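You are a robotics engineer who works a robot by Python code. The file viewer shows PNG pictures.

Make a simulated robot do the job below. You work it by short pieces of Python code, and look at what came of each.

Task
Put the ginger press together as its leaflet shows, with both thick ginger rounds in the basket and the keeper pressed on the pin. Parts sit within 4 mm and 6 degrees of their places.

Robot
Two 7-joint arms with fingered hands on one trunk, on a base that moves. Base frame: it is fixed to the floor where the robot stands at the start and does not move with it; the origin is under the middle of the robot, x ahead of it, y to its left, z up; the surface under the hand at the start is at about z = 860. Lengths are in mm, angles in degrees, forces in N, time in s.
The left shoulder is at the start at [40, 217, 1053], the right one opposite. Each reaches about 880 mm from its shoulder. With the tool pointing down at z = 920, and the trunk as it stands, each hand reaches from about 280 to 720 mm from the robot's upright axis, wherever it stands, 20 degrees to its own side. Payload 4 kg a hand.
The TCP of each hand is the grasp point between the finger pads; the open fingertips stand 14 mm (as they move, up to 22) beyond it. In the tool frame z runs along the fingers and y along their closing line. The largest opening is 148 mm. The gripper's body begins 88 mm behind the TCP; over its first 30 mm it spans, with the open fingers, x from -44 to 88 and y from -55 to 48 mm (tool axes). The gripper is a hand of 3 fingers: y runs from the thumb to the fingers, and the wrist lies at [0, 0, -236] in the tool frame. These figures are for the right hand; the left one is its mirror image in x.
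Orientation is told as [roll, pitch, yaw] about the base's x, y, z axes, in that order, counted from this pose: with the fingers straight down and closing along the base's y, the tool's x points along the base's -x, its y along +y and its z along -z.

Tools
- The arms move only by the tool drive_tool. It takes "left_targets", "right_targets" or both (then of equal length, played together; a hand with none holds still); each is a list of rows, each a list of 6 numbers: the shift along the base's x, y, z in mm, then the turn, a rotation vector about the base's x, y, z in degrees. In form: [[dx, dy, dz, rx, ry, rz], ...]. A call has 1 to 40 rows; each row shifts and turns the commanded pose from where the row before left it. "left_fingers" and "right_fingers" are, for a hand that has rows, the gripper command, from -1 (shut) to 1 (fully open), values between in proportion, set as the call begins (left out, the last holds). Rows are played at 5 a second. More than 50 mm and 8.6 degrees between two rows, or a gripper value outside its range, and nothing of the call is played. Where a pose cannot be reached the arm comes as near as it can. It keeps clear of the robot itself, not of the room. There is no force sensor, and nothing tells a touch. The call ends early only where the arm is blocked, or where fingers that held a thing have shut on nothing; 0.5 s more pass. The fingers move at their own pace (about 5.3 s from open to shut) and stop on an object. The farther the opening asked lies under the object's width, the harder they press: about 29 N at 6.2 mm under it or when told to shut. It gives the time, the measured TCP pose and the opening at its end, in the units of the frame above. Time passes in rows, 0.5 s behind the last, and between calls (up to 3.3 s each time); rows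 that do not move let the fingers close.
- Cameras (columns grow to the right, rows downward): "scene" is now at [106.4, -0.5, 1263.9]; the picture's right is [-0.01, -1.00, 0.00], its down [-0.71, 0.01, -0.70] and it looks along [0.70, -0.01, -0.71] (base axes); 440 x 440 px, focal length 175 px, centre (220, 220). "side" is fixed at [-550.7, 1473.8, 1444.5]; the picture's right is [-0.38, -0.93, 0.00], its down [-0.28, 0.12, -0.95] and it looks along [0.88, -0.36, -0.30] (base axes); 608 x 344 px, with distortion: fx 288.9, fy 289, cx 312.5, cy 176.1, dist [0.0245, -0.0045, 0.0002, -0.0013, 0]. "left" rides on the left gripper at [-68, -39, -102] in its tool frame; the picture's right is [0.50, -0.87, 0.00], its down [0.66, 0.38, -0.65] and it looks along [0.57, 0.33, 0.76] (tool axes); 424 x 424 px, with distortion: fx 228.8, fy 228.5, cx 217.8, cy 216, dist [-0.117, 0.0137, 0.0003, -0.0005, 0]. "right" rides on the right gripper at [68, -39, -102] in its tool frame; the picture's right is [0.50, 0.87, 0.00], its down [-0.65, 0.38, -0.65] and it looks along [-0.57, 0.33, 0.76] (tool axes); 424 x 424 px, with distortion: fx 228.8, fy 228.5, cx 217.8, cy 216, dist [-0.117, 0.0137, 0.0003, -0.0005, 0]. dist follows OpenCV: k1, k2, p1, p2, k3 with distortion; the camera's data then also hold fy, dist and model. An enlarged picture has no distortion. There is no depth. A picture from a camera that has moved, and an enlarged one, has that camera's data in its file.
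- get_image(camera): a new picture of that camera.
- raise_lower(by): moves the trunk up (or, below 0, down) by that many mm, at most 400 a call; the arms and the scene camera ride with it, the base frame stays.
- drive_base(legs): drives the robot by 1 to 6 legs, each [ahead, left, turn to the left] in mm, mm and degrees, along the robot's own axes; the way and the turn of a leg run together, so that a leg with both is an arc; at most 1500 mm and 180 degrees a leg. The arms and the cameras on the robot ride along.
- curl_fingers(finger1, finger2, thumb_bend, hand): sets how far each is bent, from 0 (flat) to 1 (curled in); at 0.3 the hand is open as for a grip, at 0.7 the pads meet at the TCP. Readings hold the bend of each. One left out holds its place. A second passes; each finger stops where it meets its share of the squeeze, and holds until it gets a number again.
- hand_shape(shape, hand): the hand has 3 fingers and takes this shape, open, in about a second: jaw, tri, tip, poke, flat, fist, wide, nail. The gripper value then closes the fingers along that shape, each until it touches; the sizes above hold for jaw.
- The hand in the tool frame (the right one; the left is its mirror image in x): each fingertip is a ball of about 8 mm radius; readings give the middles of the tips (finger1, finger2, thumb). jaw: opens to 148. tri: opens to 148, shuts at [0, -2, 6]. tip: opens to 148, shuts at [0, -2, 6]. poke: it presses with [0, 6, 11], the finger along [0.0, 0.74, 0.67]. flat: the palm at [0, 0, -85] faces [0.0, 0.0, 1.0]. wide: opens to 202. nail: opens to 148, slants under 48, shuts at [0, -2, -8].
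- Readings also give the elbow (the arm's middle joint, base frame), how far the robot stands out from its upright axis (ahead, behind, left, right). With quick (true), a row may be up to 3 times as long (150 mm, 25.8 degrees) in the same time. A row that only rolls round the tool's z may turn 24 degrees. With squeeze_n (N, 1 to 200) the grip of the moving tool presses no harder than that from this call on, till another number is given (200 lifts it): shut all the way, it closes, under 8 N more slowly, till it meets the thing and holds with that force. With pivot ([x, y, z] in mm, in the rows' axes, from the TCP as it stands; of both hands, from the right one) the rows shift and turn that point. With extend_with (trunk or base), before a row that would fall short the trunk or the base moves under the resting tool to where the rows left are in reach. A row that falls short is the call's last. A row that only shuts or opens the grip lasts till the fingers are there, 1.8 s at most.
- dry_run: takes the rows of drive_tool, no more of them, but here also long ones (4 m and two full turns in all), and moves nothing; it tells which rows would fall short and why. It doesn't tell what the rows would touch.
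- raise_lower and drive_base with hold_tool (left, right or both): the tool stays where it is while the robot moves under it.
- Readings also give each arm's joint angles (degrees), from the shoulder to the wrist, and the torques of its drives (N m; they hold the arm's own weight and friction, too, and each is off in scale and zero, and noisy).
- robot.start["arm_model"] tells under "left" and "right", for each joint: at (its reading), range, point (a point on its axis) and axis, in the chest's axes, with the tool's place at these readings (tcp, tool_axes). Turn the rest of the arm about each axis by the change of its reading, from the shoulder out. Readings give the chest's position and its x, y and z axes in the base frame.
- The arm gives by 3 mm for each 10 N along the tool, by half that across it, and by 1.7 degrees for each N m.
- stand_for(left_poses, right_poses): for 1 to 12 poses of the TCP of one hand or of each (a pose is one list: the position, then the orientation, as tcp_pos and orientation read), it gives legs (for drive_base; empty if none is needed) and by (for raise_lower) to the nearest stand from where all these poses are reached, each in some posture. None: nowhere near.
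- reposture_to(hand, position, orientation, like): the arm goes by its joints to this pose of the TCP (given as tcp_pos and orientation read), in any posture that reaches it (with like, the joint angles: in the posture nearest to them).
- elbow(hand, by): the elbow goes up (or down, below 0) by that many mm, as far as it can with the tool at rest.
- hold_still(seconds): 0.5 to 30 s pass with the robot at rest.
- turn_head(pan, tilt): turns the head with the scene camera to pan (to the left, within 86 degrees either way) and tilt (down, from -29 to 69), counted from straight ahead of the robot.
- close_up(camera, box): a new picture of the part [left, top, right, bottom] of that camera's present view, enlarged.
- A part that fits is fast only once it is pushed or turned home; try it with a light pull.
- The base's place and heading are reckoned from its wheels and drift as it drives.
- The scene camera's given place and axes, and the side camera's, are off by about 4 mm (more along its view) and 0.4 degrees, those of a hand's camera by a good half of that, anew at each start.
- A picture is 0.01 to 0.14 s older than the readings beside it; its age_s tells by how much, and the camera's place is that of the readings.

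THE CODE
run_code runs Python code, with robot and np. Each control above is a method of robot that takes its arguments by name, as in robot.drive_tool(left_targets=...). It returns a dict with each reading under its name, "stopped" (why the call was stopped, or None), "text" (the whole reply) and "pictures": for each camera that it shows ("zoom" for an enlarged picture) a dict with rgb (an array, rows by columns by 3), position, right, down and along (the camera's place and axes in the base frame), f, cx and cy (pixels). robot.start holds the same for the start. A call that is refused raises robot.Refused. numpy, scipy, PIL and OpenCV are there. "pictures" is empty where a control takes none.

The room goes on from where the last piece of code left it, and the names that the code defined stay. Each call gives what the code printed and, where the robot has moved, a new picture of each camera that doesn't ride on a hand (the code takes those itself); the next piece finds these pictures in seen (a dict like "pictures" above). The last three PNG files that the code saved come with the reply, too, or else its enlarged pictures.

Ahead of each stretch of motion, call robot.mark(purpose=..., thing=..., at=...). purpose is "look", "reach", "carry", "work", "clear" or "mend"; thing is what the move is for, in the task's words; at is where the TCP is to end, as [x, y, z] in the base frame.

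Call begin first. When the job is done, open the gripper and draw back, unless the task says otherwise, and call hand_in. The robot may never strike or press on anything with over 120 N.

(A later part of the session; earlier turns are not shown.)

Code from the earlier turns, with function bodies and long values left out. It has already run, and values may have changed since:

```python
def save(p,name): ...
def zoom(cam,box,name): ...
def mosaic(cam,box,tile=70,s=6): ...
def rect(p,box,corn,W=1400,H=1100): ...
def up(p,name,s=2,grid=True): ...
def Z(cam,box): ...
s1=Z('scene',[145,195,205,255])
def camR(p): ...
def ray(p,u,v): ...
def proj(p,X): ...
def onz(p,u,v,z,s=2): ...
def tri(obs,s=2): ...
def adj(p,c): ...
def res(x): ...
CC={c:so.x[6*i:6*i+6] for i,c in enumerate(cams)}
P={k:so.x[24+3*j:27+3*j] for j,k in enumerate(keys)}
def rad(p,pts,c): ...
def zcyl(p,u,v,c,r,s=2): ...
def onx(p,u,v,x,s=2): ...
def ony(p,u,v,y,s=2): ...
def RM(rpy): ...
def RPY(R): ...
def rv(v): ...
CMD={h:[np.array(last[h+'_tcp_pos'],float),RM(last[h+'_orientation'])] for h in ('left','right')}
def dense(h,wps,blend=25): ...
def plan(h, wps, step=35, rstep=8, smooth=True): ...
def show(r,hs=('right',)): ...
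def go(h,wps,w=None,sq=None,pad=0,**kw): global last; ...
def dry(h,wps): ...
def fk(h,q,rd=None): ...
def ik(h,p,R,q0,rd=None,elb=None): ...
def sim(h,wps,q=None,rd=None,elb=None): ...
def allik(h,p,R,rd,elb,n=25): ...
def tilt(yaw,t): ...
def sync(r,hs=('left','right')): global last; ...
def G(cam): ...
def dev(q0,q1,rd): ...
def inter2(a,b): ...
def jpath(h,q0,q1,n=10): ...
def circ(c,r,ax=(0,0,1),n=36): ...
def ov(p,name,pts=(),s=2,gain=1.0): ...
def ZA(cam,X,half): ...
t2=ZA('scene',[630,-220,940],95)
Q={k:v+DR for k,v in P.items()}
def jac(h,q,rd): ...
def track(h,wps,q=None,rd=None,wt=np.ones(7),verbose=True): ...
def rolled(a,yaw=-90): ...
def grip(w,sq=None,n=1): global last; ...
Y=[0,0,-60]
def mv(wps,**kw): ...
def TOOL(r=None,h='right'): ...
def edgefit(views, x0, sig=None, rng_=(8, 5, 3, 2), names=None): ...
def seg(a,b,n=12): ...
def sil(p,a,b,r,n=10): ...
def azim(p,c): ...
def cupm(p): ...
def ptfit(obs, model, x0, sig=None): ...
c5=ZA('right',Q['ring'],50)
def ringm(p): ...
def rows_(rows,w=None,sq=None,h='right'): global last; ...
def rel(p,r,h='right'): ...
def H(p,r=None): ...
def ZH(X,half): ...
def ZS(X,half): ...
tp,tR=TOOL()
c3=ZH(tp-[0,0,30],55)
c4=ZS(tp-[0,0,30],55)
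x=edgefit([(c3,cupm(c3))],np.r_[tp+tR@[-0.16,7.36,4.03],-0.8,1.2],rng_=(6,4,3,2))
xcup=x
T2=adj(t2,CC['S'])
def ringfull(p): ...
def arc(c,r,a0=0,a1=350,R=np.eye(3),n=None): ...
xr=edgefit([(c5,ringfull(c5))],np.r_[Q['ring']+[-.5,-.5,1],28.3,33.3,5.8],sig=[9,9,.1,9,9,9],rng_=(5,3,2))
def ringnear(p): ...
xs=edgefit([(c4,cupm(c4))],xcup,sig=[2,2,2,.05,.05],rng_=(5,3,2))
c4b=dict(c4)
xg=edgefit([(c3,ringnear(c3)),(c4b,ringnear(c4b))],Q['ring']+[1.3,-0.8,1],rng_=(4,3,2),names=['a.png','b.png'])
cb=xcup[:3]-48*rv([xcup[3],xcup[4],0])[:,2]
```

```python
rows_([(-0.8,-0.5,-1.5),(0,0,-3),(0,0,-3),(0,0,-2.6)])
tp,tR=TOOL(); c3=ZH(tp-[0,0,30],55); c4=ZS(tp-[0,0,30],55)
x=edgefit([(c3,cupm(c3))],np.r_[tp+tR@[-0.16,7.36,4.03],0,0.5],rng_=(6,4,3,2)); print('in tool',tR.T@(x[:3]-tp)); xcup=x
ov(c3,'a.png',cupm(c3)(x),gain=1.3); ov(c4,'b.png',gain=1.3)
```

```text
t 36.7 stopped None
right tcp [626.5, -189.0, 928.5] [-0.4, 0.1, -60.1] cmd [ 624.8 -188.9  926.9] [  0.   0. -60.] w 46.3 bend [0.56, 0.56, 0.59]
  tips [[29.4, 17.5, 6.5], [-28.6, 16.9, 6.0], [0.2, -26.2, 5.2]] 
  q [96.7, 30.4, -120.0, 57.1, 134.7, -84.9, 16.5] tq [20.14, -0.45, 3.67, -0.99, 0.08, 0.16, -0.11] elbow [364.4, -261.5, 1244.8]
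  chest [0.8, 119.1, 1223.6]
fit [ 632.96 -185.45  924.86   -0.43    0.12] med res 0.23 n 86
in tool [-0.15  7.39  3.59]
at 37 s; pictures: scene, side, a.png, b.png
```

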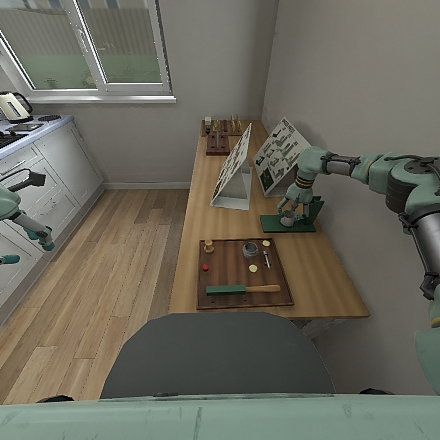

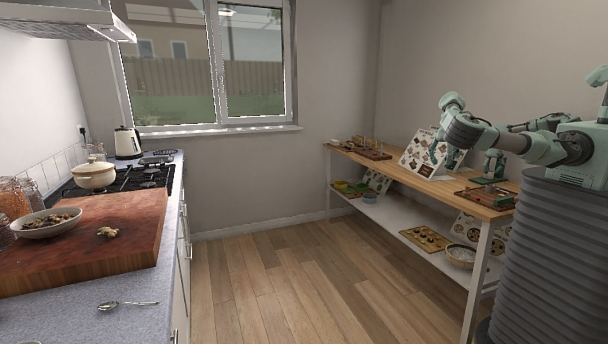

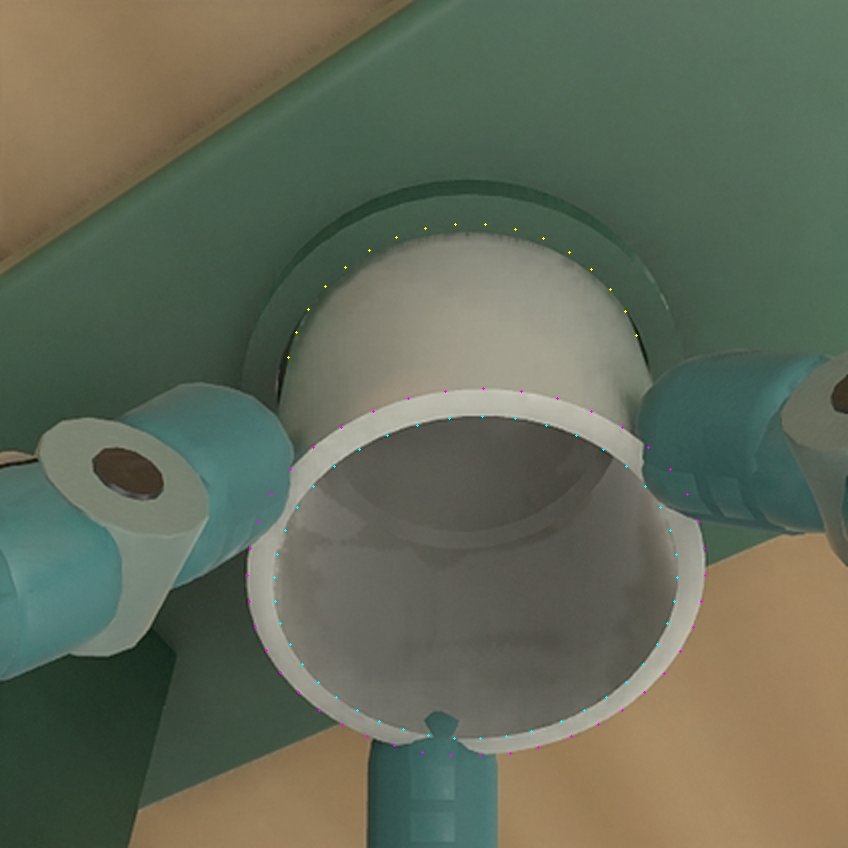

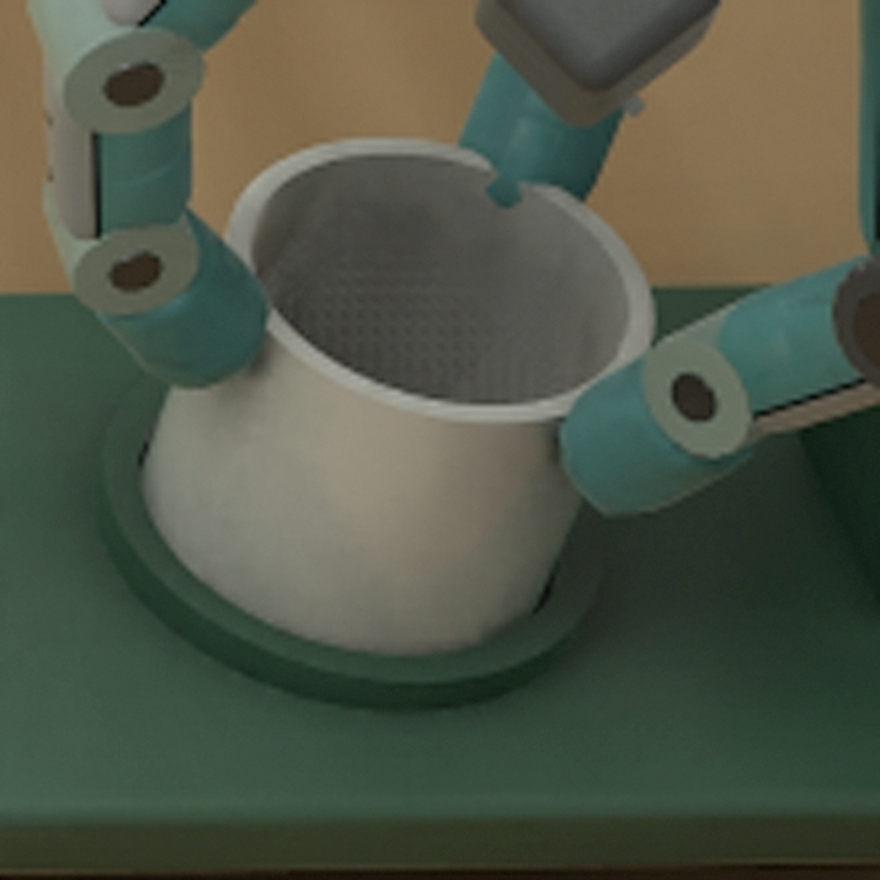

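```python
robot.mark(purpose='clear',thing='cup',at=[628,-150,985])
grip(72)
mv([([627,-186,955],Y,14),([628,-150,985],Y,25)])
robot.mark(purpose='reach',thing='basket',at=[477,-2,909])
r=robot.drive_base(legs=[[-4,100,12]],hold_tool='right'); sync(r); show(r); print(r['robot x, y, heading'],r['stands out'])
r=robot.turn_head(pan=-35,tilt=45); sync(r); print(r['head pan, tilt'])
Rs0=camR(s1); CSc=np.r_[Rs0.T@CC['S'][:3],Rs0.T@CC['S'][3:]]
def SA(p): R=camR(p); return adj(p,np.r_[R@CSc[:3],R@CSc[3:]])
def ZS(X,half): return SA(ZA('scene',X,half))
allQ=np.array(list(Q.values()))
u1=ZS([415,40,880],160); ov(u1,'a.png',[allQ]); u2=ZS([630,-220,940],95); ov(u2,'b.png',[allQ]); u3=H(G('right')); ov(u3,'c.png',[allQ])
```

```text
t 37.9 stopped None
right tcp [624.9, -189.2, 926.7] [-0.4, 0.1, -60.1] cmd [ 624.8 -188.9  926.9] [  0.   0. -60.] w 72.4 bend [0.5, 0.51, 0.5]
  tips [[37.9, 22.3, 5.8], [-38.4, 21.5, 6.9], [0.6, -44.7, 5.5]] 
  q [96.6, 30.5, -120.1, 57.2, 134.6, -84.8, 16.5] tq [21.3, -0.99, 4.31, -1.91, 0.02, -0.02, -0.16] elbow [364.4, -261.5, 1244.8]
  chest [1.0, 119.0, 1223.6]
t 39.5 stopped None
right tcp [627.9, -148.3, 985.9] [-0.4, 0.0, -60.1] cmd [ 628. -150.  985.] [  0.   0. -60.] w 72.4 bend [0.5, 0.51, 0.5]
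  tips [[37.9, 22.7, 6.0], [-38.4, 21.5, 6.9], [0.6, -44.7, 5.5]] 
  q [101.2, 28.1, -116.5, 59.2, 137.3, -92.6, 24.4] tq [20.67, -0.41, 4.24, -1.87, 0.04, 0.14, -0.17] elbow [366.4, -247.2, 1275.0]
  chest [1.2, 118.6, 1223.6]
  meas-cmd [-0.1  1.7  0.9] right extent y -325.4
t 42.3 stopped None
right tcp [629.7, -149.9, 984.0] [-0.1, 0.5, -60.0] cmd [ 629.7 -149.9  984. ] [ -0.1   0.5 -60. ] w 72.4 bend [0.5, 0.51, 0.5]
  tips [[37.9, 22.7, 6.0], [-38.4, 21.5, 6.9], [0.6, -44.7, 5.5]] 
  q [103.2, 53.4, -116.7, 62.5, 133.7, -95.4, 16.8] tq [17.63, -2.59, 4.77, -0.9, -0.07, 0.1, -0.09] elbow [356.9, -209.7, 1264.5]
  chest [-12.4, 214.6, 1223.4]
[-19.4, 215.1, 12.2] [619.0, 276.0, 638.0, 571.0]
[-34.9, 45.0]
at 44 s; pictures: scene, side, a.png, b.png, c.png
```

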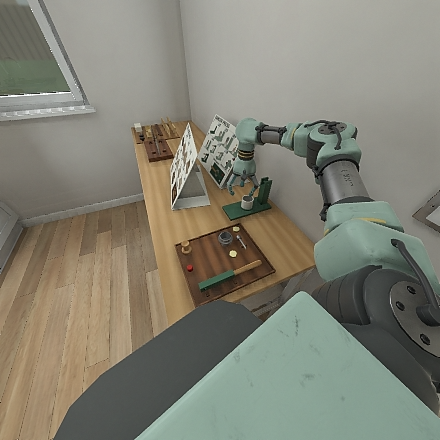

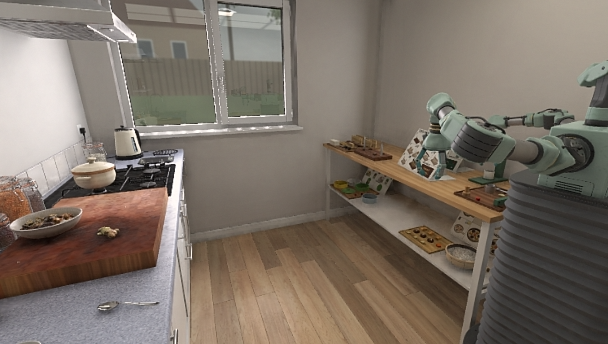

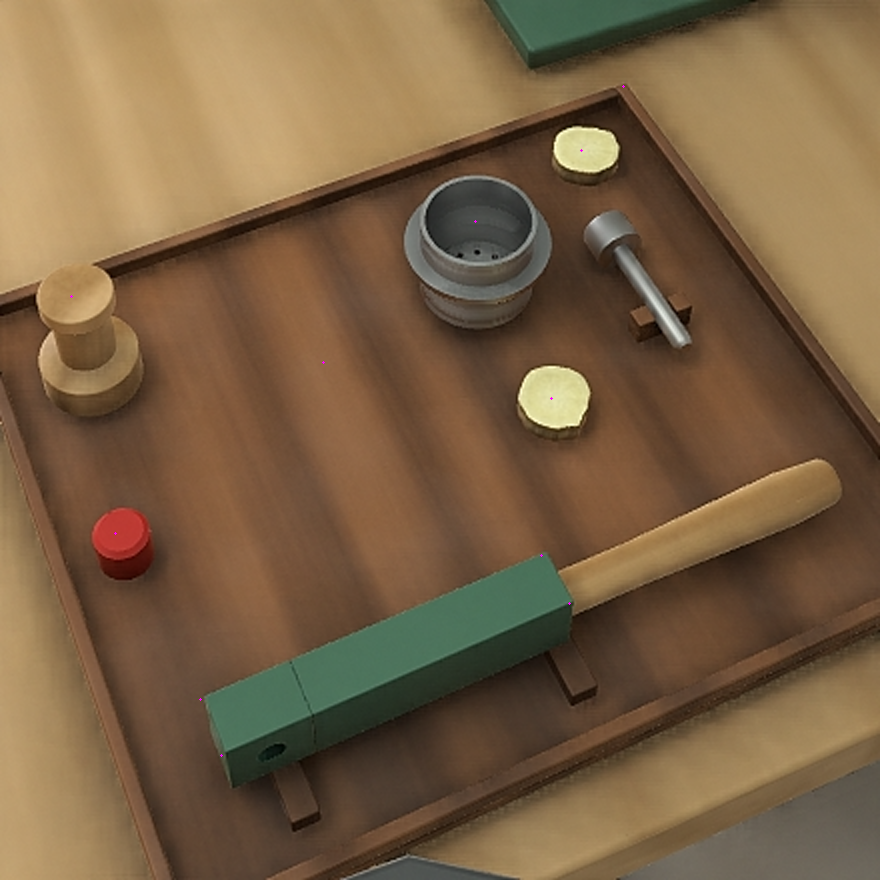

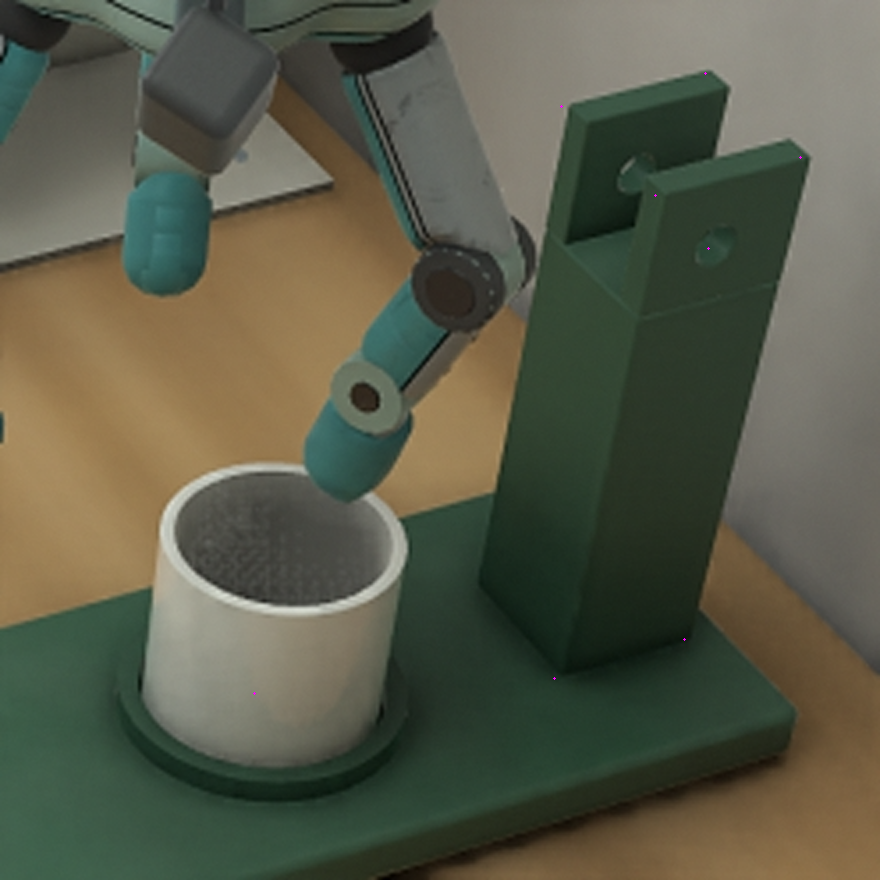

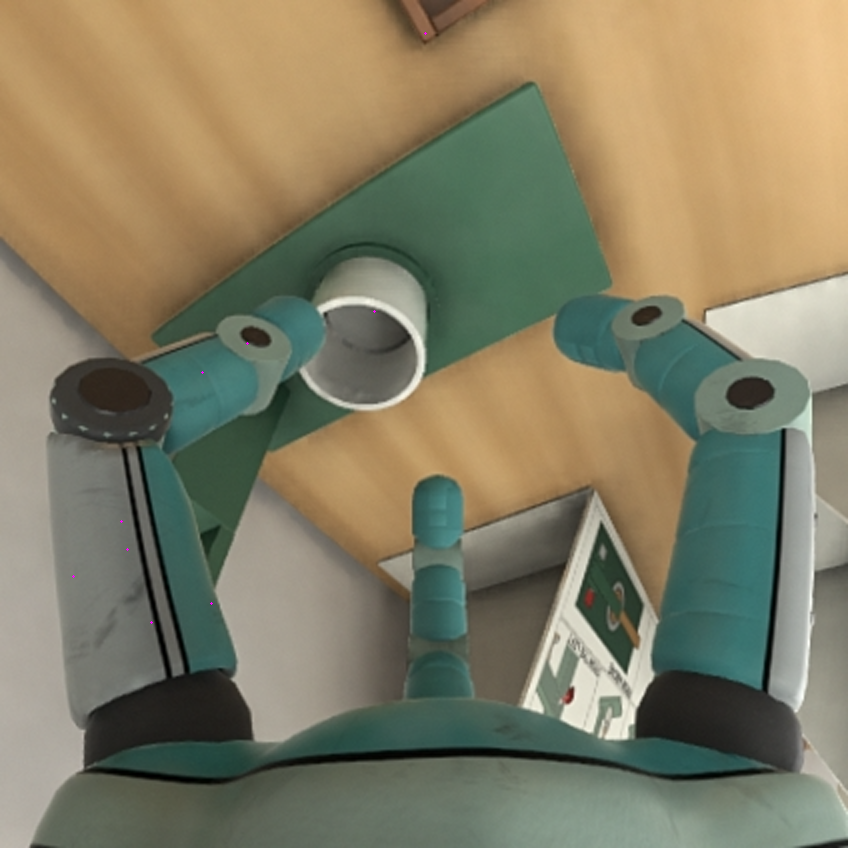

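```python
c3=ZH([632,-187,910],55); xc=edgefit([(c3,lambda x:cupm(c3)(np.r_[x,0,0])[:2]),(u2,lambda x:cupm(u2)(np.r_[x,0,0])[:2])],[632.5,-187,924.5],rng_=(5,4,3,2))
xc1=edgefit([(c3,lambda x:cupm(c3)(np.r_[x,0,0])[:2])],xc,rng_=(5,4,3,2))
Q={k:v+[1.2,-3.7,0] for k,v in P.items()}
robot.mark(purpose='reach',thing='basket',at=[477.4,-3.3,910])
r=robot.hand_shape(shape='tri',hand='right'); last=r; show(r)
mv([([500,-25,975],Y,22),([477.4,-3.3,945],Y,12)],w=66,pad=0)
def baskm(p):
    def fn(x):
        R=rv([x[3],x[4],0]); c=x[:3]; a=azim(p,c)
        return [arc(c,22.9,R=R),arc(c,20.9,R=R),arc(c-12.4*R[:,2],29.1,a-110,a+110,R)]
    return fn
c3=ZH(Q['basket']-[0,0,10],50); ov(c3,'a.png',baskm(c3)(np.r_[Q['basket'],0,0])); ov(H(G('right')),'b.png',[np.array(list(Q.values()))])
```

```text
fit [ 631.01 -186.29  925.71] med res 0.50 n 155
fit [ 631.42 -186.52  924.83] med res 0.24 n 78
t 44.6 stopped None
right tcp [629.5, -149.4, 984.5] [-0.1, 0.5, -60.0] cmd [ 629.5 -149.4  984.5] [ -0.1   0.5 -60. ] w 147.8 bend [0.3, 0.3, 0.31]
  tips [[70.6, 40.8, 7.5], [-71.2, 40.8, 7.2], [0.1, -82.7, 6.1]] 
  q [103.3, 53.4, -116.8, 62.5, 133.7, -95.4, 16.8] tq [17.17, -2.93, 4.96, -1.23, 0.01, 0.03, -0.14] elbow [356.9, -209.7, 1264.5]
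  chest [-12.9, 214.9, 1223.4]
t 48.6 stopped None
right tcp [476.1, -4.0, 945.9] [-0.2, 0.0, -59.9] cmd [477.4  -3.3 945. ] [  0.   0. -60.] w 65.4 bend [0.52, 0.53, 0.52]
  tips [[35.2, 19.9, 5.7], [-35.0, 20.5, 6.1], [0.4, -40.3, 6.0]] 
  q [108.0, 57.0, -122.9, 113.5, 115.9, -83.0, 59.3] tq [14.65, -3.26, 5.55, 0.11, -0.06, 0.06, -0.09] elbow [338.4, -229.2, 1278.4]
  chest [-14.5, 216.4, 1225.3]
  meas-cmd [-1.3 -0.7  0.9] right extent y -371.9
at 49 s; pictures: scene, side, a.png, b.png
```

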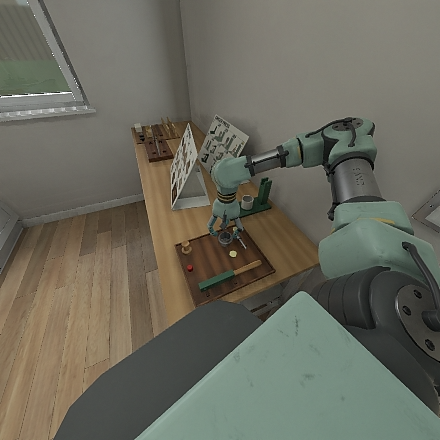

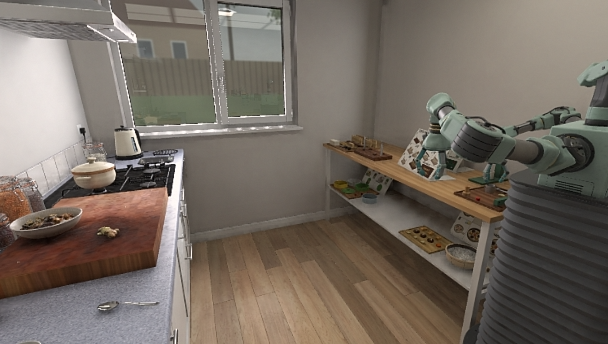

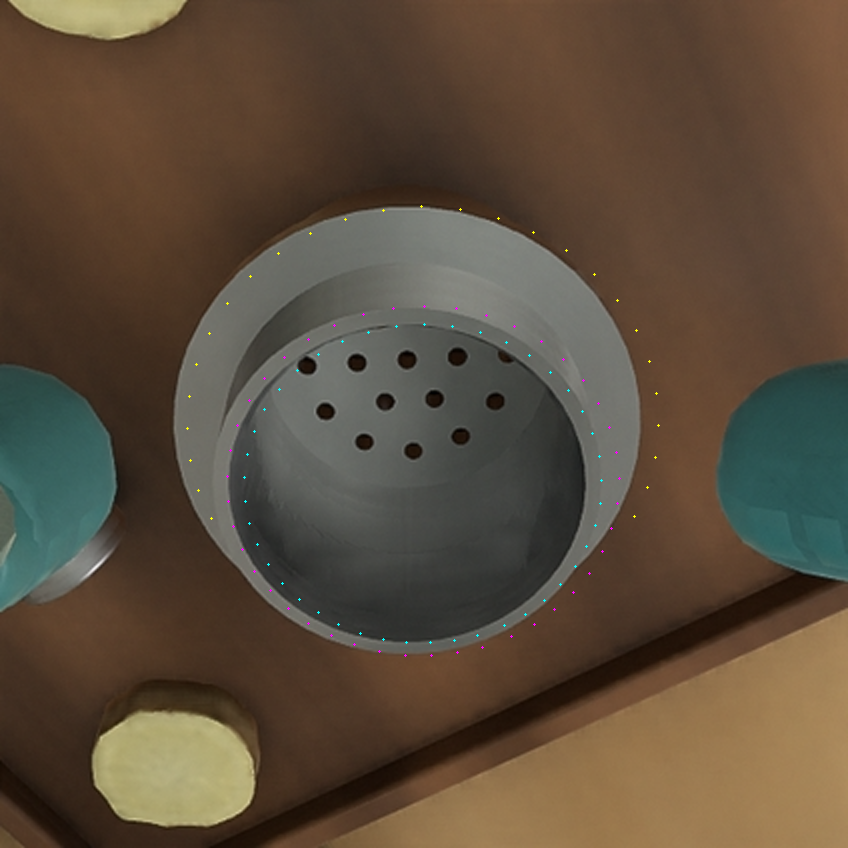

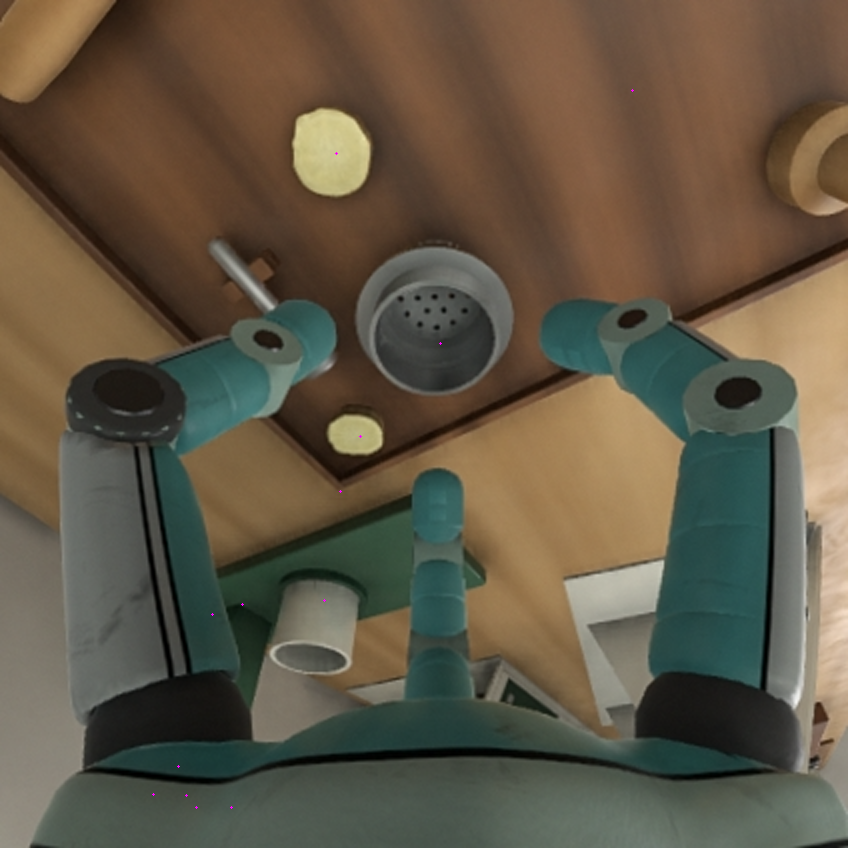

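```python
def mv(wps,**kw):
    r=go('right',wps,**kw); print('  meas-cmd',np.array(r['right_tcp_pos'])-CMD['right'][0]); return r
tp,tR=TOOL()
xb=edgefit([(c3,baskm(c3))],np.r_[Q['basket']+[-.9,-1.6,0],0,0],sig=[9,9,9,.05,.05],rng_=(4,3,2))
d=xb[:3]+[0,0,1.8]-tp; print('shift',d)
print('g2,pin elbow:'); track('right',[([519,-75,882],None),([470,-62,884],None),([411,-7,882],None)])
c=CMD['right'][0]
mv([(c+d+[0,0,8],Y,14),(c+d,Y,4)])
grip(0,sq=8)
def lookb():
    global tp,tR,c3,c4,xb
    tp,tR=TOOL(); c3=ZH(tp-[0,0,15],50); c4=ZS(tp-[0,0,15],50)
    xb=edgefit([(c3,baskm(c3))],np.r_[tp+tR@bt,0,0],sig=[9,9,9,1,1],rng_=(6,4,3,2)); print('in tool',tR.T@(xb[:3]-tp))
    ov(c3,'a.png',baskm(c3)(xb),gain=1.3); ov(c4,'b.png',baskm(c4)(xb),gain=1.3)
bt=np.array([0,0.7,1.8]); lookb()
```

```text
fit [476.91  -5.14 907.62  -0.01   0.01] med res 0.26 n 116
shift [  0.81  -1.14 -36.48]
g2,pin elbow:
[519. -75. 882.] [  0.  -0. -60.] q [  97.   60. -122.   98.  112.  -76.   40.] elbow [ 330. -243. 1237.] min y -243
[470. -62. 884.] [  0.  -0. -60.] q [  99.   64. -124.  110.  106.  -77.   50.] elbow [ 313. -260. 1239.] min y -260
[411.  -7. 882.] [  0.  -0. -60.] q [  99.   60. -125.  124.   99.  -77.   69.] elbow [ 329. -244. 1241.] min y -258
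t 50.0 stopped None
right tcp [477.1, -4.9, 908.7] [-0.2, 0.0, -59.9] cmd [478.21  -4.44 908.52] [  0.   0. -60.] w 65.4 bend [0.52, 0.53, 0.52]
  tips [[35.2, 19.9, 5.7], [-35.0, 20.5, 6.1], [0.4, -40.3, 6.0]] 
  q [102.6, 56.5, -122.8, 112.1, 110.4, -78.9, 58.5] tq [14.22, -2.45, 5.5, 0.12, -0.08, 0.14, -0.15] elbow [344.8, -227.1, 1257.7]
  chest [-14.5, 216.3, 1225.3]
  meas-cmd [-1.11 -0.46  0.18]
t 51.8 stopped None
right tcp [476.9, -4.9, 908.8] [-0.2, 0.0, -59.9] cmd [478.21  -4.44 908.52] [  0.   0. -60.] w 41.5 bend [0.59, 0.59, 0.59]
  tips [[24.4, 13.5, 5.5], [-24.6, 14.5, 4.9], [-0.3, -27.6, 5.6]] 
  q [102.6, 56.5, -122.8, 112.1, 110.4, -78.9, 58.5] tq [14.32, -1.94, 5.44, 0.13, 0.02, 0.03, -0.14] elbow [343.7, -228.5, 1256.7]
  chest [-14.5, 216.4, 1225.3]
fit [478.25  -4.6  907.27  -0.42   0.57] med res 0.24 n 103
in tool [-0.42  1.33  1.52]
at 52 s; pictures: scene, side, a.png, b.png
```

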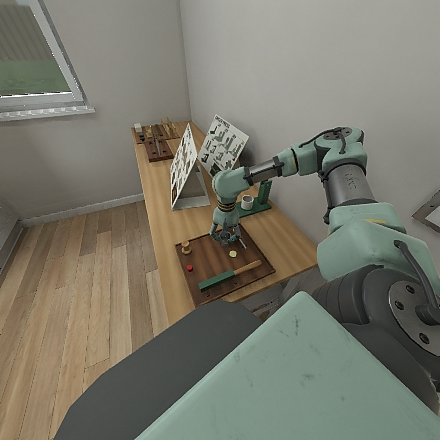

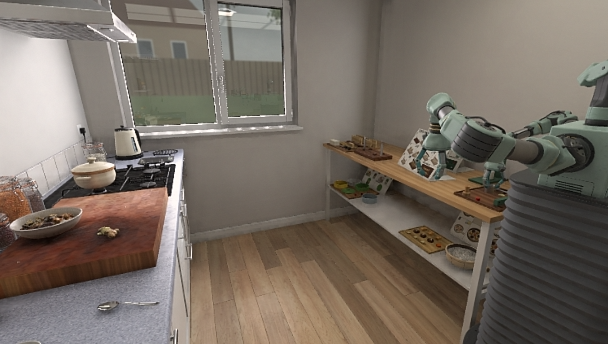

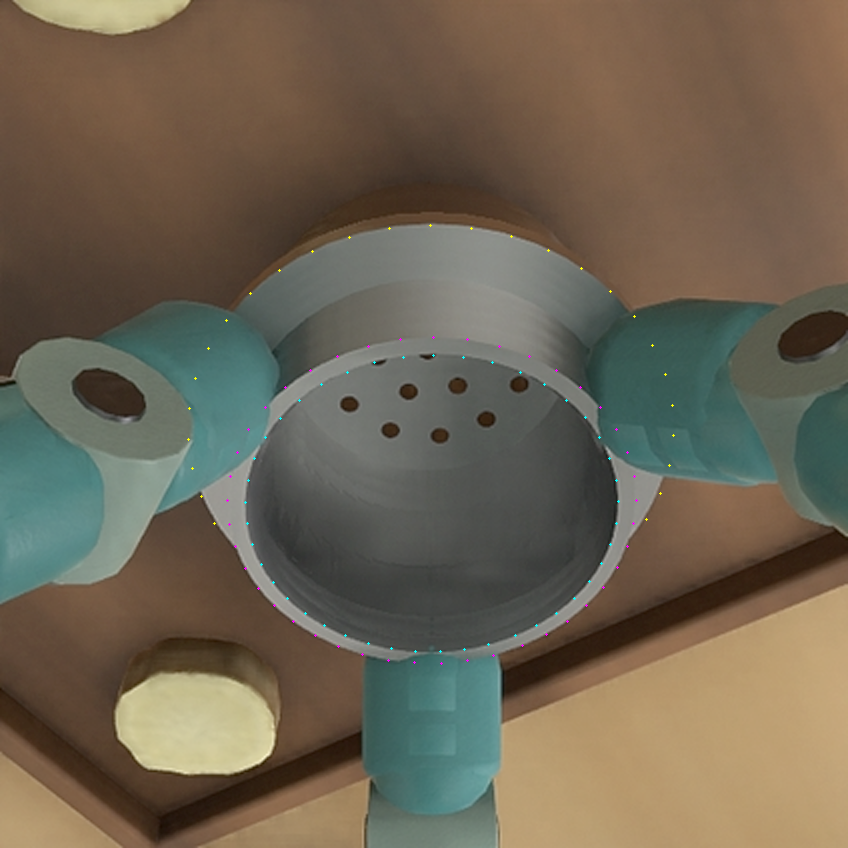

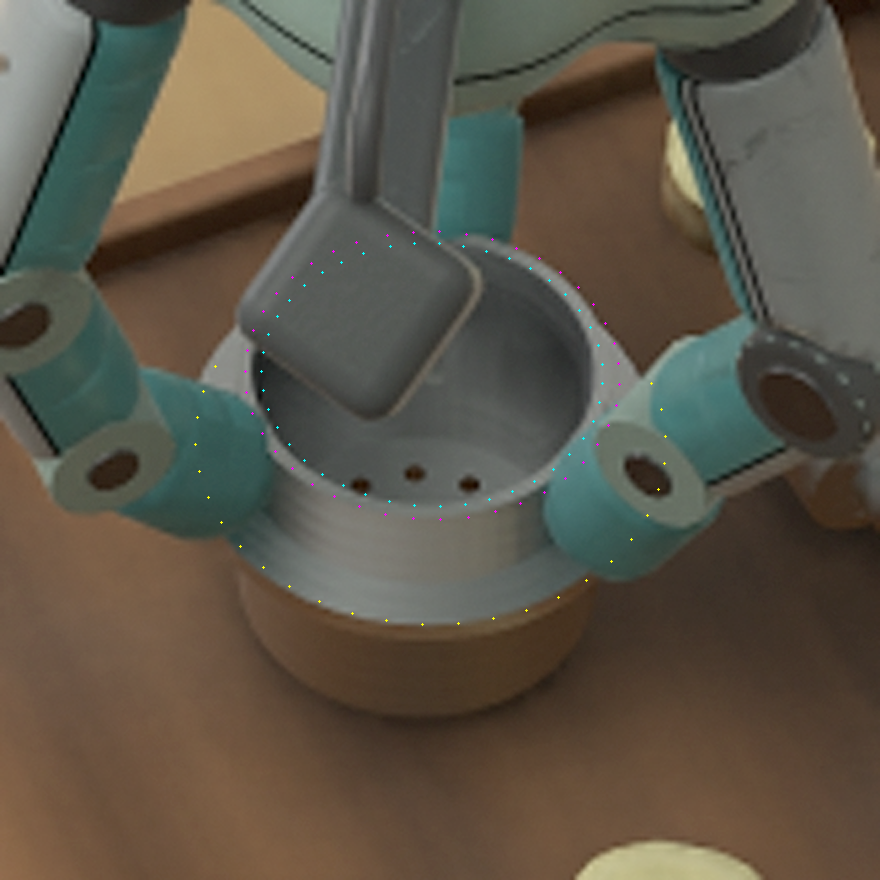

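```python
robot.mark(purpose='carry',thing='basket',at=[630,-187,940])
rows_([(0,0,2),(0,0,3),(0,0,5),(0,0,6)])
bt=np.array([-.4,1.3,1.5]); lookb()
```

```text
t 53.2 stopped None
right tcp [478.5, -5.9, 924.9] [-0.2, 0.0, -59.9] cmd [478.21  -4.44 924.52] [  0.   0. -60.] w 41.5 bend [0.59, 0.59, 0.59]
  tips [[24.4, 13.5, 5.5], [-24.6, 14.5, 4.9], [-0.3, -27.6, 5.6]] 
  q [104.8, 56.9, -122.6, 112.7, 112.8, -80.8, 58.7] tq [15.38, -3.04, 6.0, -0.18, 0.09, -0.01, -0.17] elbow [341.2, -229.6, 1265.0]
  chest [-14.4, 216.3, 1225.3]
fit [479.8   -5.48 923.32  -0.66   0.59] med res 0.22 n 104
in tool [-0.28  1.34  1.57]
at 53 s; pictures: scene, side, a.png, b.png
```

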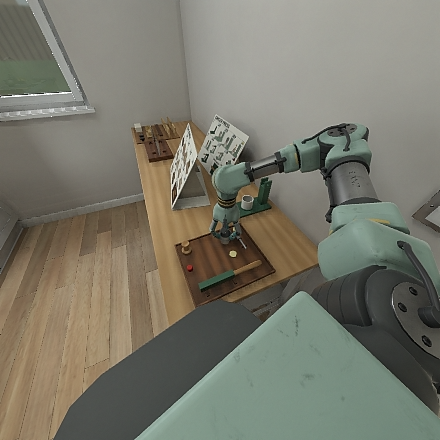

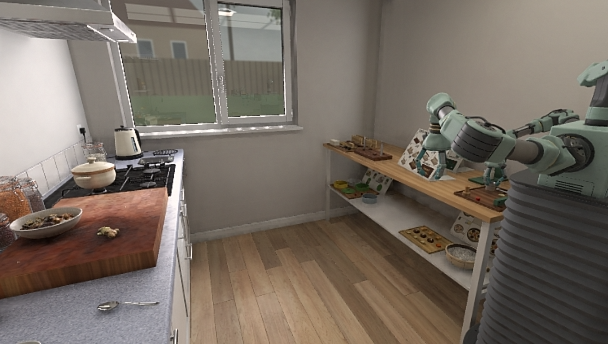

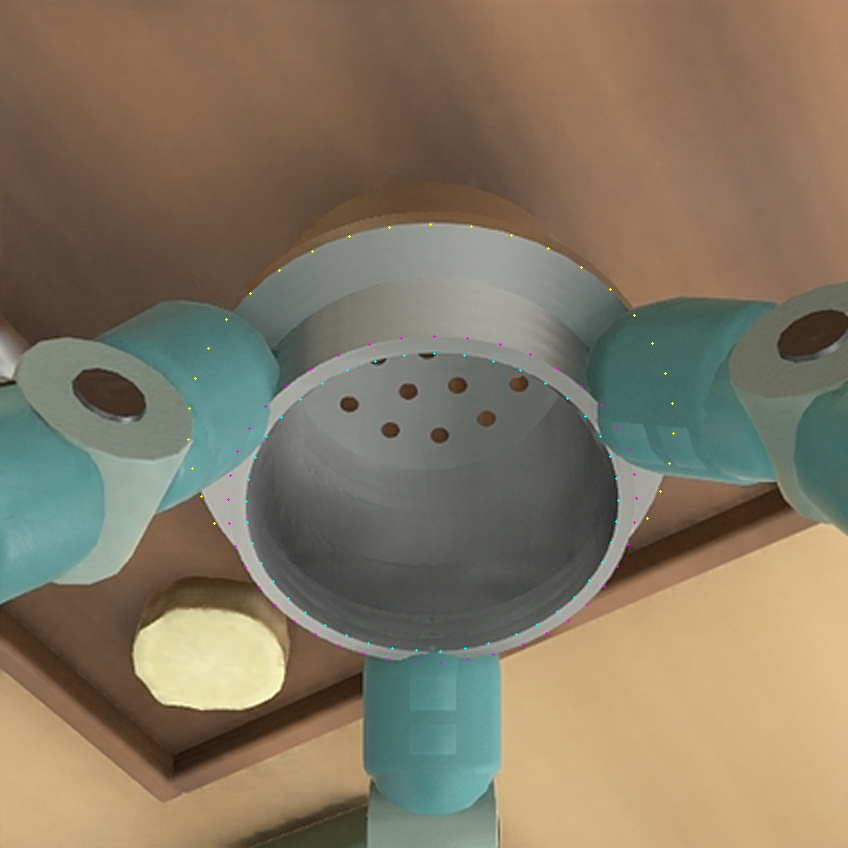

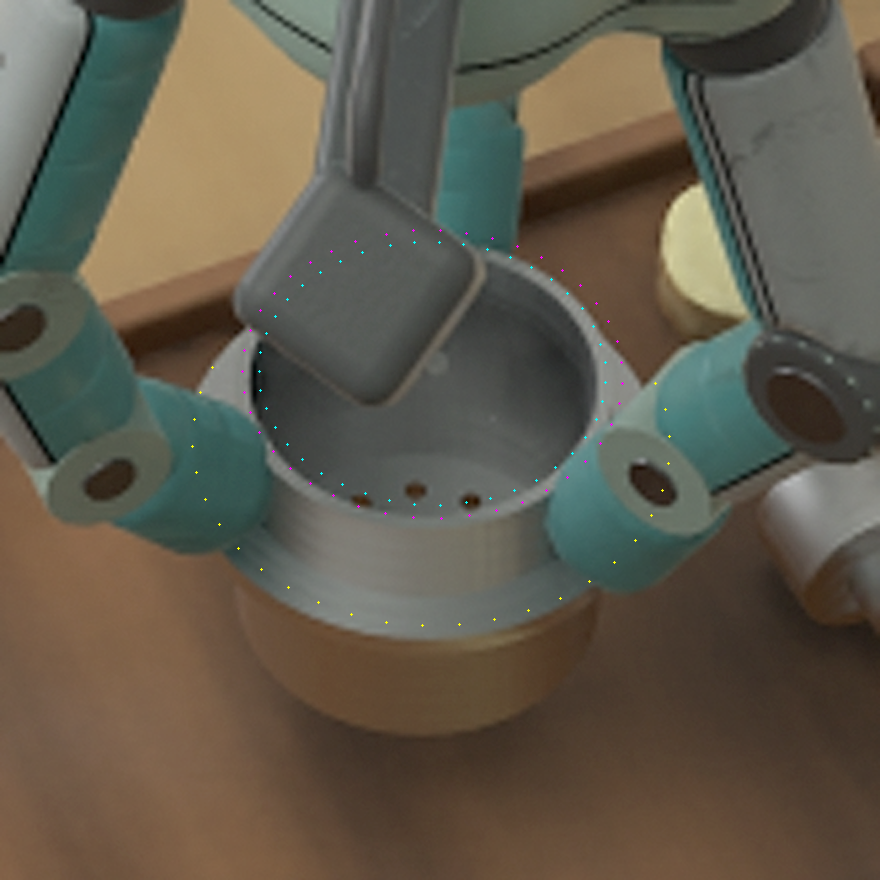

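```python
mv([([490,-12,940],Y,11),([580,-95,976],Y,24),([622,-170,976],Y,22),([630.5,-187,971],Y,10)])
tp,tR=TOOL(); c3=ZH(tp-[0,0,30],55); c4=ZS(tp-[0,0,35],55)
xb=edgefit([(c3,baskm(c3))],np.r_[tp+tR@bt,-.5,.5],sig=[9,9,9,1,1],rng_=(6,4,3,2)); print('in tool',tR.T@(xb[:3]-tp))
def bb(p,x): R=rv([x[3],x[4],0]); a=azim(p,x[:3]); return [arc(x[:3]-40*R[:,2],22.9,a-75,a+75,R)]
def cupnear(p): 
    def fn(x): a=azim(p,x[:3]); return [arc(x[:3],27.1,a-60,a+60),arc(x[:3],23.9,a-60,a+60)]
    return fn
ov(c3,'a.png',baskm(c3)(xb)+bb(c3,xb)+cupnear(c3)(xc1),gain=1.3); ov(c4,'b.png',baskm(c4)(xb)+bb(c4,xb)+cupnear(c4)(xc1),gain=1.3)
```

```text
t 57.1 stopped None
right tcp [629.3, -187.2, 972.4] [0.0, -0.2, -59.9] cmd [ 630.5 -187.   971. ] [  0.   0. -60.] w 41.5 bend [0.59, 0.59, 0.59]
  tips [[24.3, 14.6, 5.2], [-24.6, 14.5, 4.9], [-0.3, -27.6, 5.6]] 
  q [101.0, 55.1, -116.2, 58.3, 132.5, -94.0, 10.6] tq [17.9, -2.13, 4.76, -1.11, -0.08, 0.13, -0.09] elbow [351.1, -220.6, 1255.8]
  chest [-13.0, 214.3, 1224.1]
  meas-cmd [-1.2 -0.2  1.4]
fit [ 630.65 -187.08  970.62   -0.54    0.5 ] med res 0.30 n 104
in tool [-0.57  1.23  1.78]
at 57 s; pictures: scene, side, a.png, b.png
```

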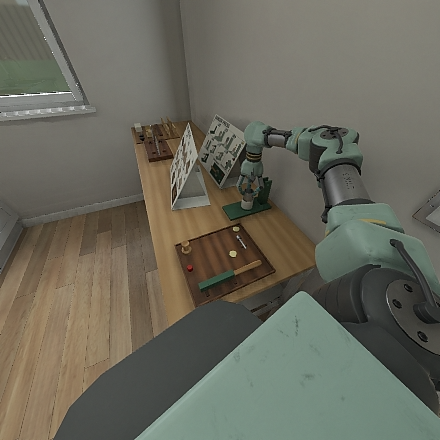

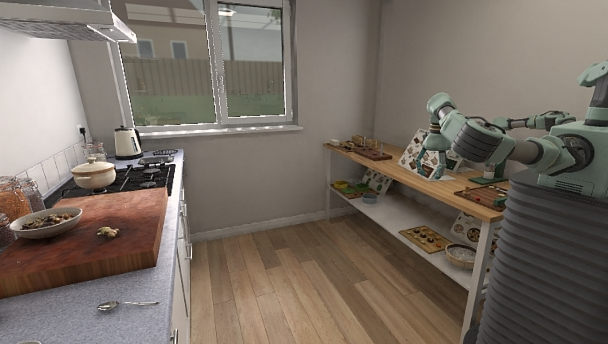

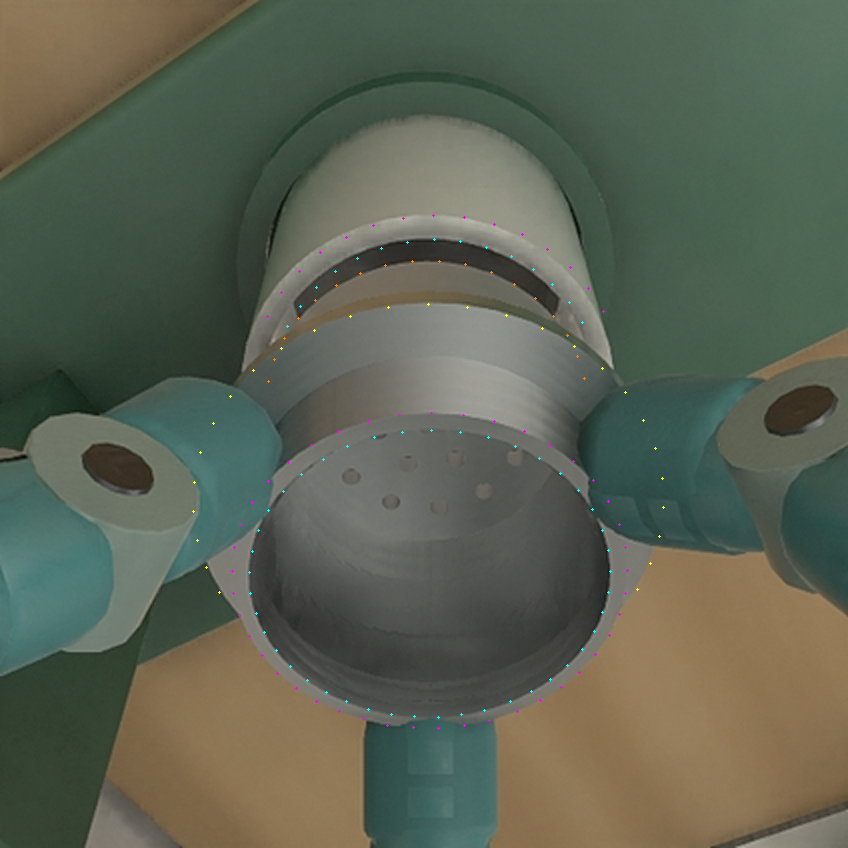

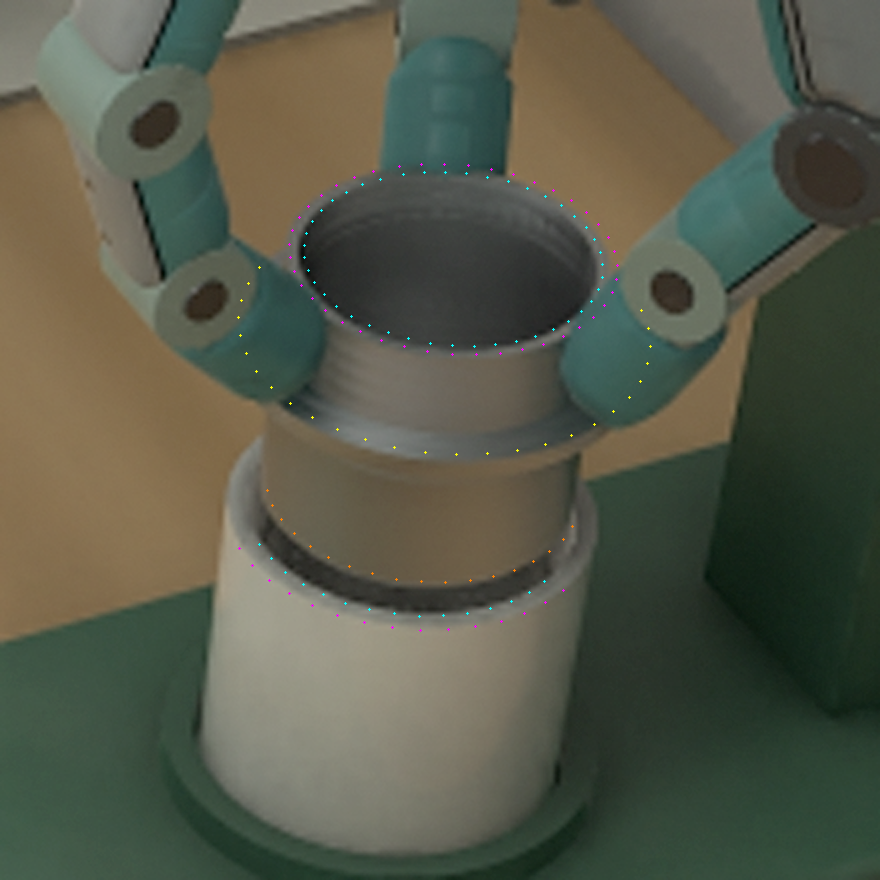

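```python
xc=edgefit([(c3,lambda x:cupnear(c3)(x)+sil(c3,x-[0,0,8],x-[0,0,38],27.1))],xc1,sig=[9,9,.3],rng_=(3,2))
b0=xb[:3]-40*rv([xb[3],xb[4],0])[:,2]; d=xc-b0; print(d)
rows_([(d[0],d[1],-2),(0,0,-3),(0,0,-3),(0,0,-4),(0,0,-6),(0,0,-6),(0,0,-4),(0,0,-2.2)])
lookb()
```

```text
fit [ 630.84 -187.39  924.78] med res 0.18 n 43
[ 0.54  0.06 -5.85]
t 59.0 stopped None
right tcp [630.6, -187.6, 942.6] [0.2, -0.2, -59.8] cmd [ 631.04 -186.94  940.8 ] [  0.   0. -60.] w 40.9 bend [0.59, 0.59, 0.59]
  tips [[25.7, 12.4, 5.7], [-24.6, 14.5, 4.9], [-0.3, -27.6, 5.6]] 
  q [97.2, 54.8, -115.2, 57.5, 130.8, -90.4, 8.8] tq [15.5, -1.73, 4.4, -1.32, -0.09, 0.07, -0.18] elbow [350.4, -217.6, 1239.3]
  chest [-13.7, 214.2, 1223.0]
fit [ 631.72 -187.2   940.91   -0.27    0.29] med res 0.25 n 104
in tool [-0.21  1.17  1.69]
at 59 s; pictures: scene, side, a.png, b.png
```

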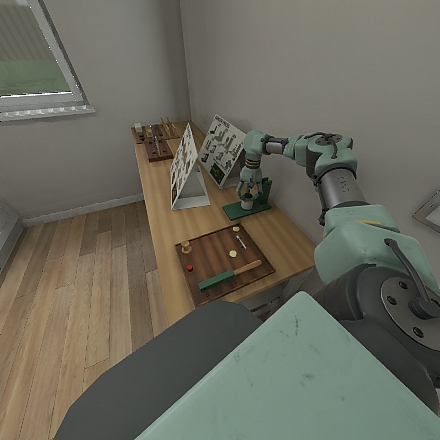

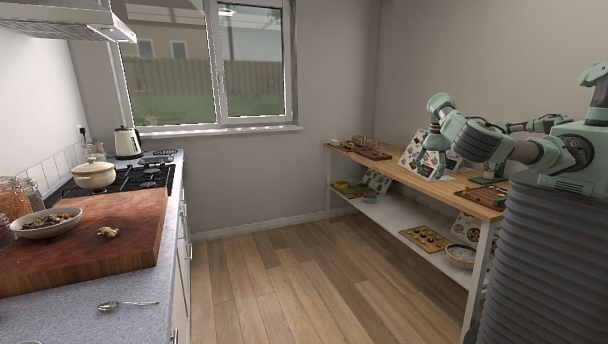

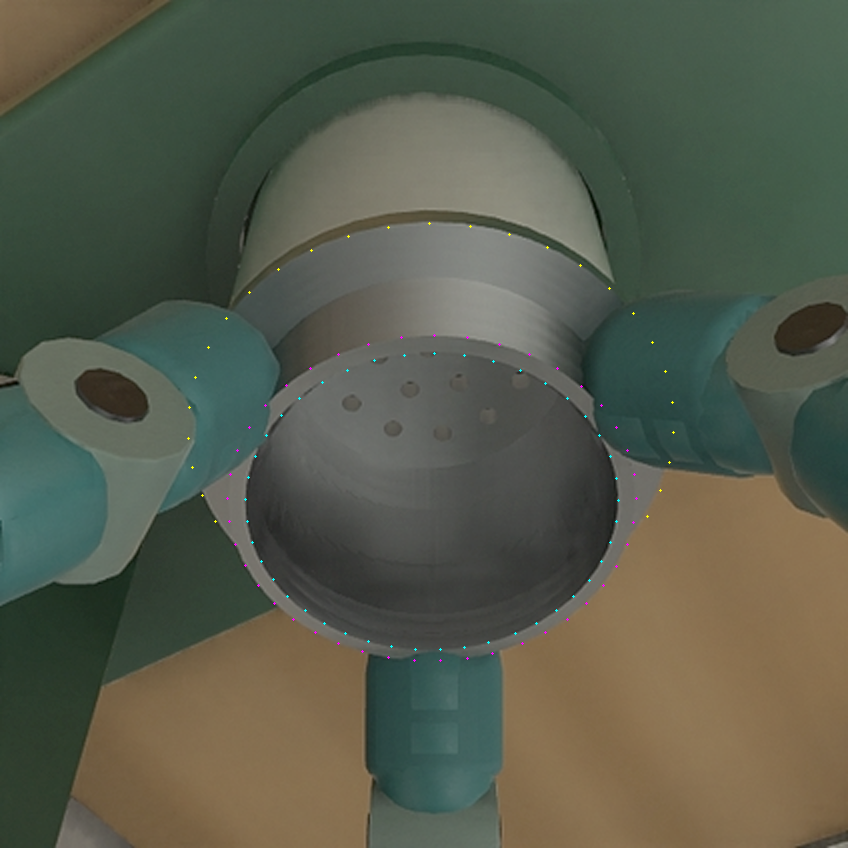

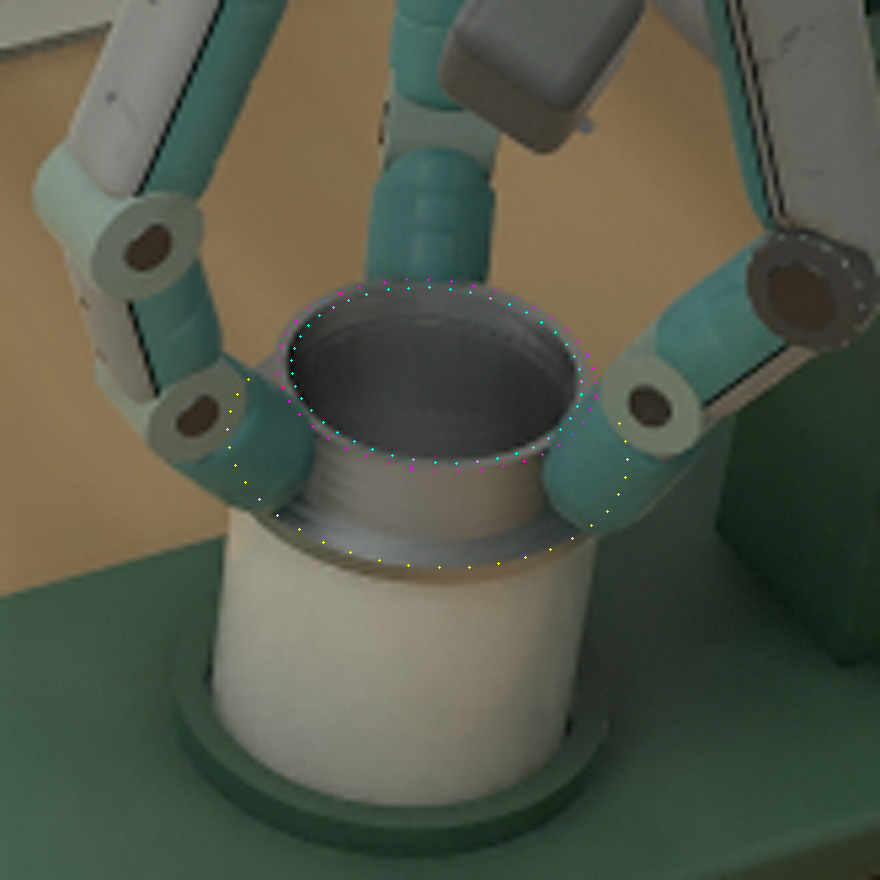

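```python
import io,contextlib,re
def ymin(wps):
    b=io.StringIO()
    with contextlib.redirect_stdout(b): q=track('right',wps)
    return min(float(v) for v in re.findall(r'min y (-?\d+)',b.getvalue())),q,b.getvalue()
def mv(wps,lim=-256,**kw):
    y,q,t=ymin(wps)
    if y<lim: print(t); raise Exception('elbow too near the wall')
    r=go('right',wps,**kw); print('  meas-cmd',np.array(r['right_tcp_pos'])-CMD['right'][0],'pred min y',y,'pred q',q.round())
    if r['stopped']: raise Exception('stopped')
    return r
BK=np.array([631.3,-187.2,940.5])
robot.mark(purpose='clear',thing='basket',at=[631,-187,968])
grip(58)
robot.mark(purpose='reach',thing='ginger round',at=[520,-75,882])
mv([([631,-187,968],Y,14),([590,-95,950],Y,32),([520.5,-75,905],Y,22)])
tp,tR=TOOL(); c3=ZH(Q['g2'],45); c4=ZS(Q['g2'],50)
ov(c3,'a.png',[circ(Q['g2'],14)]); ov(c4,'b.png',[circ(Q['g2'],14)])
```

```text
t 60.3 stopped None
right tcp [629.9, -188.4, 940.8] [0.2, -0.2, -59.8] cmd [ 631.04 -186.94  940.8 ] [  0.   0. -60.] w 57.5 bend [0.54, 0.55, 0.55]
  tips [[33.2, 19.1, 5.8], [-31.7, 19.1, 5.6], [0.4, -37.0, 5.8]] 
  q [97.0, 54.8, -115.2, 57.5, 130.6, -90.1, 8.7] tq [17.34, -1.12, 4.51, -0.86, -0.06, 0.05, -0.09] elbow [353.5, -216.8, 1242.3]
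  chest [-13.3, 214.0, 1222.9]
t 62.9 stopped None
right tcp [518.5, -75.3, 906.2] [0.2, -0.3, -59.8] cmd [520.5 -75.  905. ] [  0.   0. -60.] w 56.9 bend [0.54, 0.54, 0.55]
  tips [[31.5, 18.4, 6.0], [-31.7, 19.1, 5.6], [0.4, -37.0, 5.8]] 
  q [101.6, 61.5, -121.7, 100.2, 114.2, -80.1, 41.9] tq [13.96, -2.15, 5.75, -0.33, 0.09, -0.01, -0.18] elbow [323.1, -250.3, 1247.7]
  chest [-14.0, 214.7, 1221.9]
  meas-cmd [-2.  -0.3  1.2] pred min y -248.0 pred q [ 101.   61. -122.   99.  115.  -80.   41.]
at 63 s; pictures: scene, side, a.png, b.png
```

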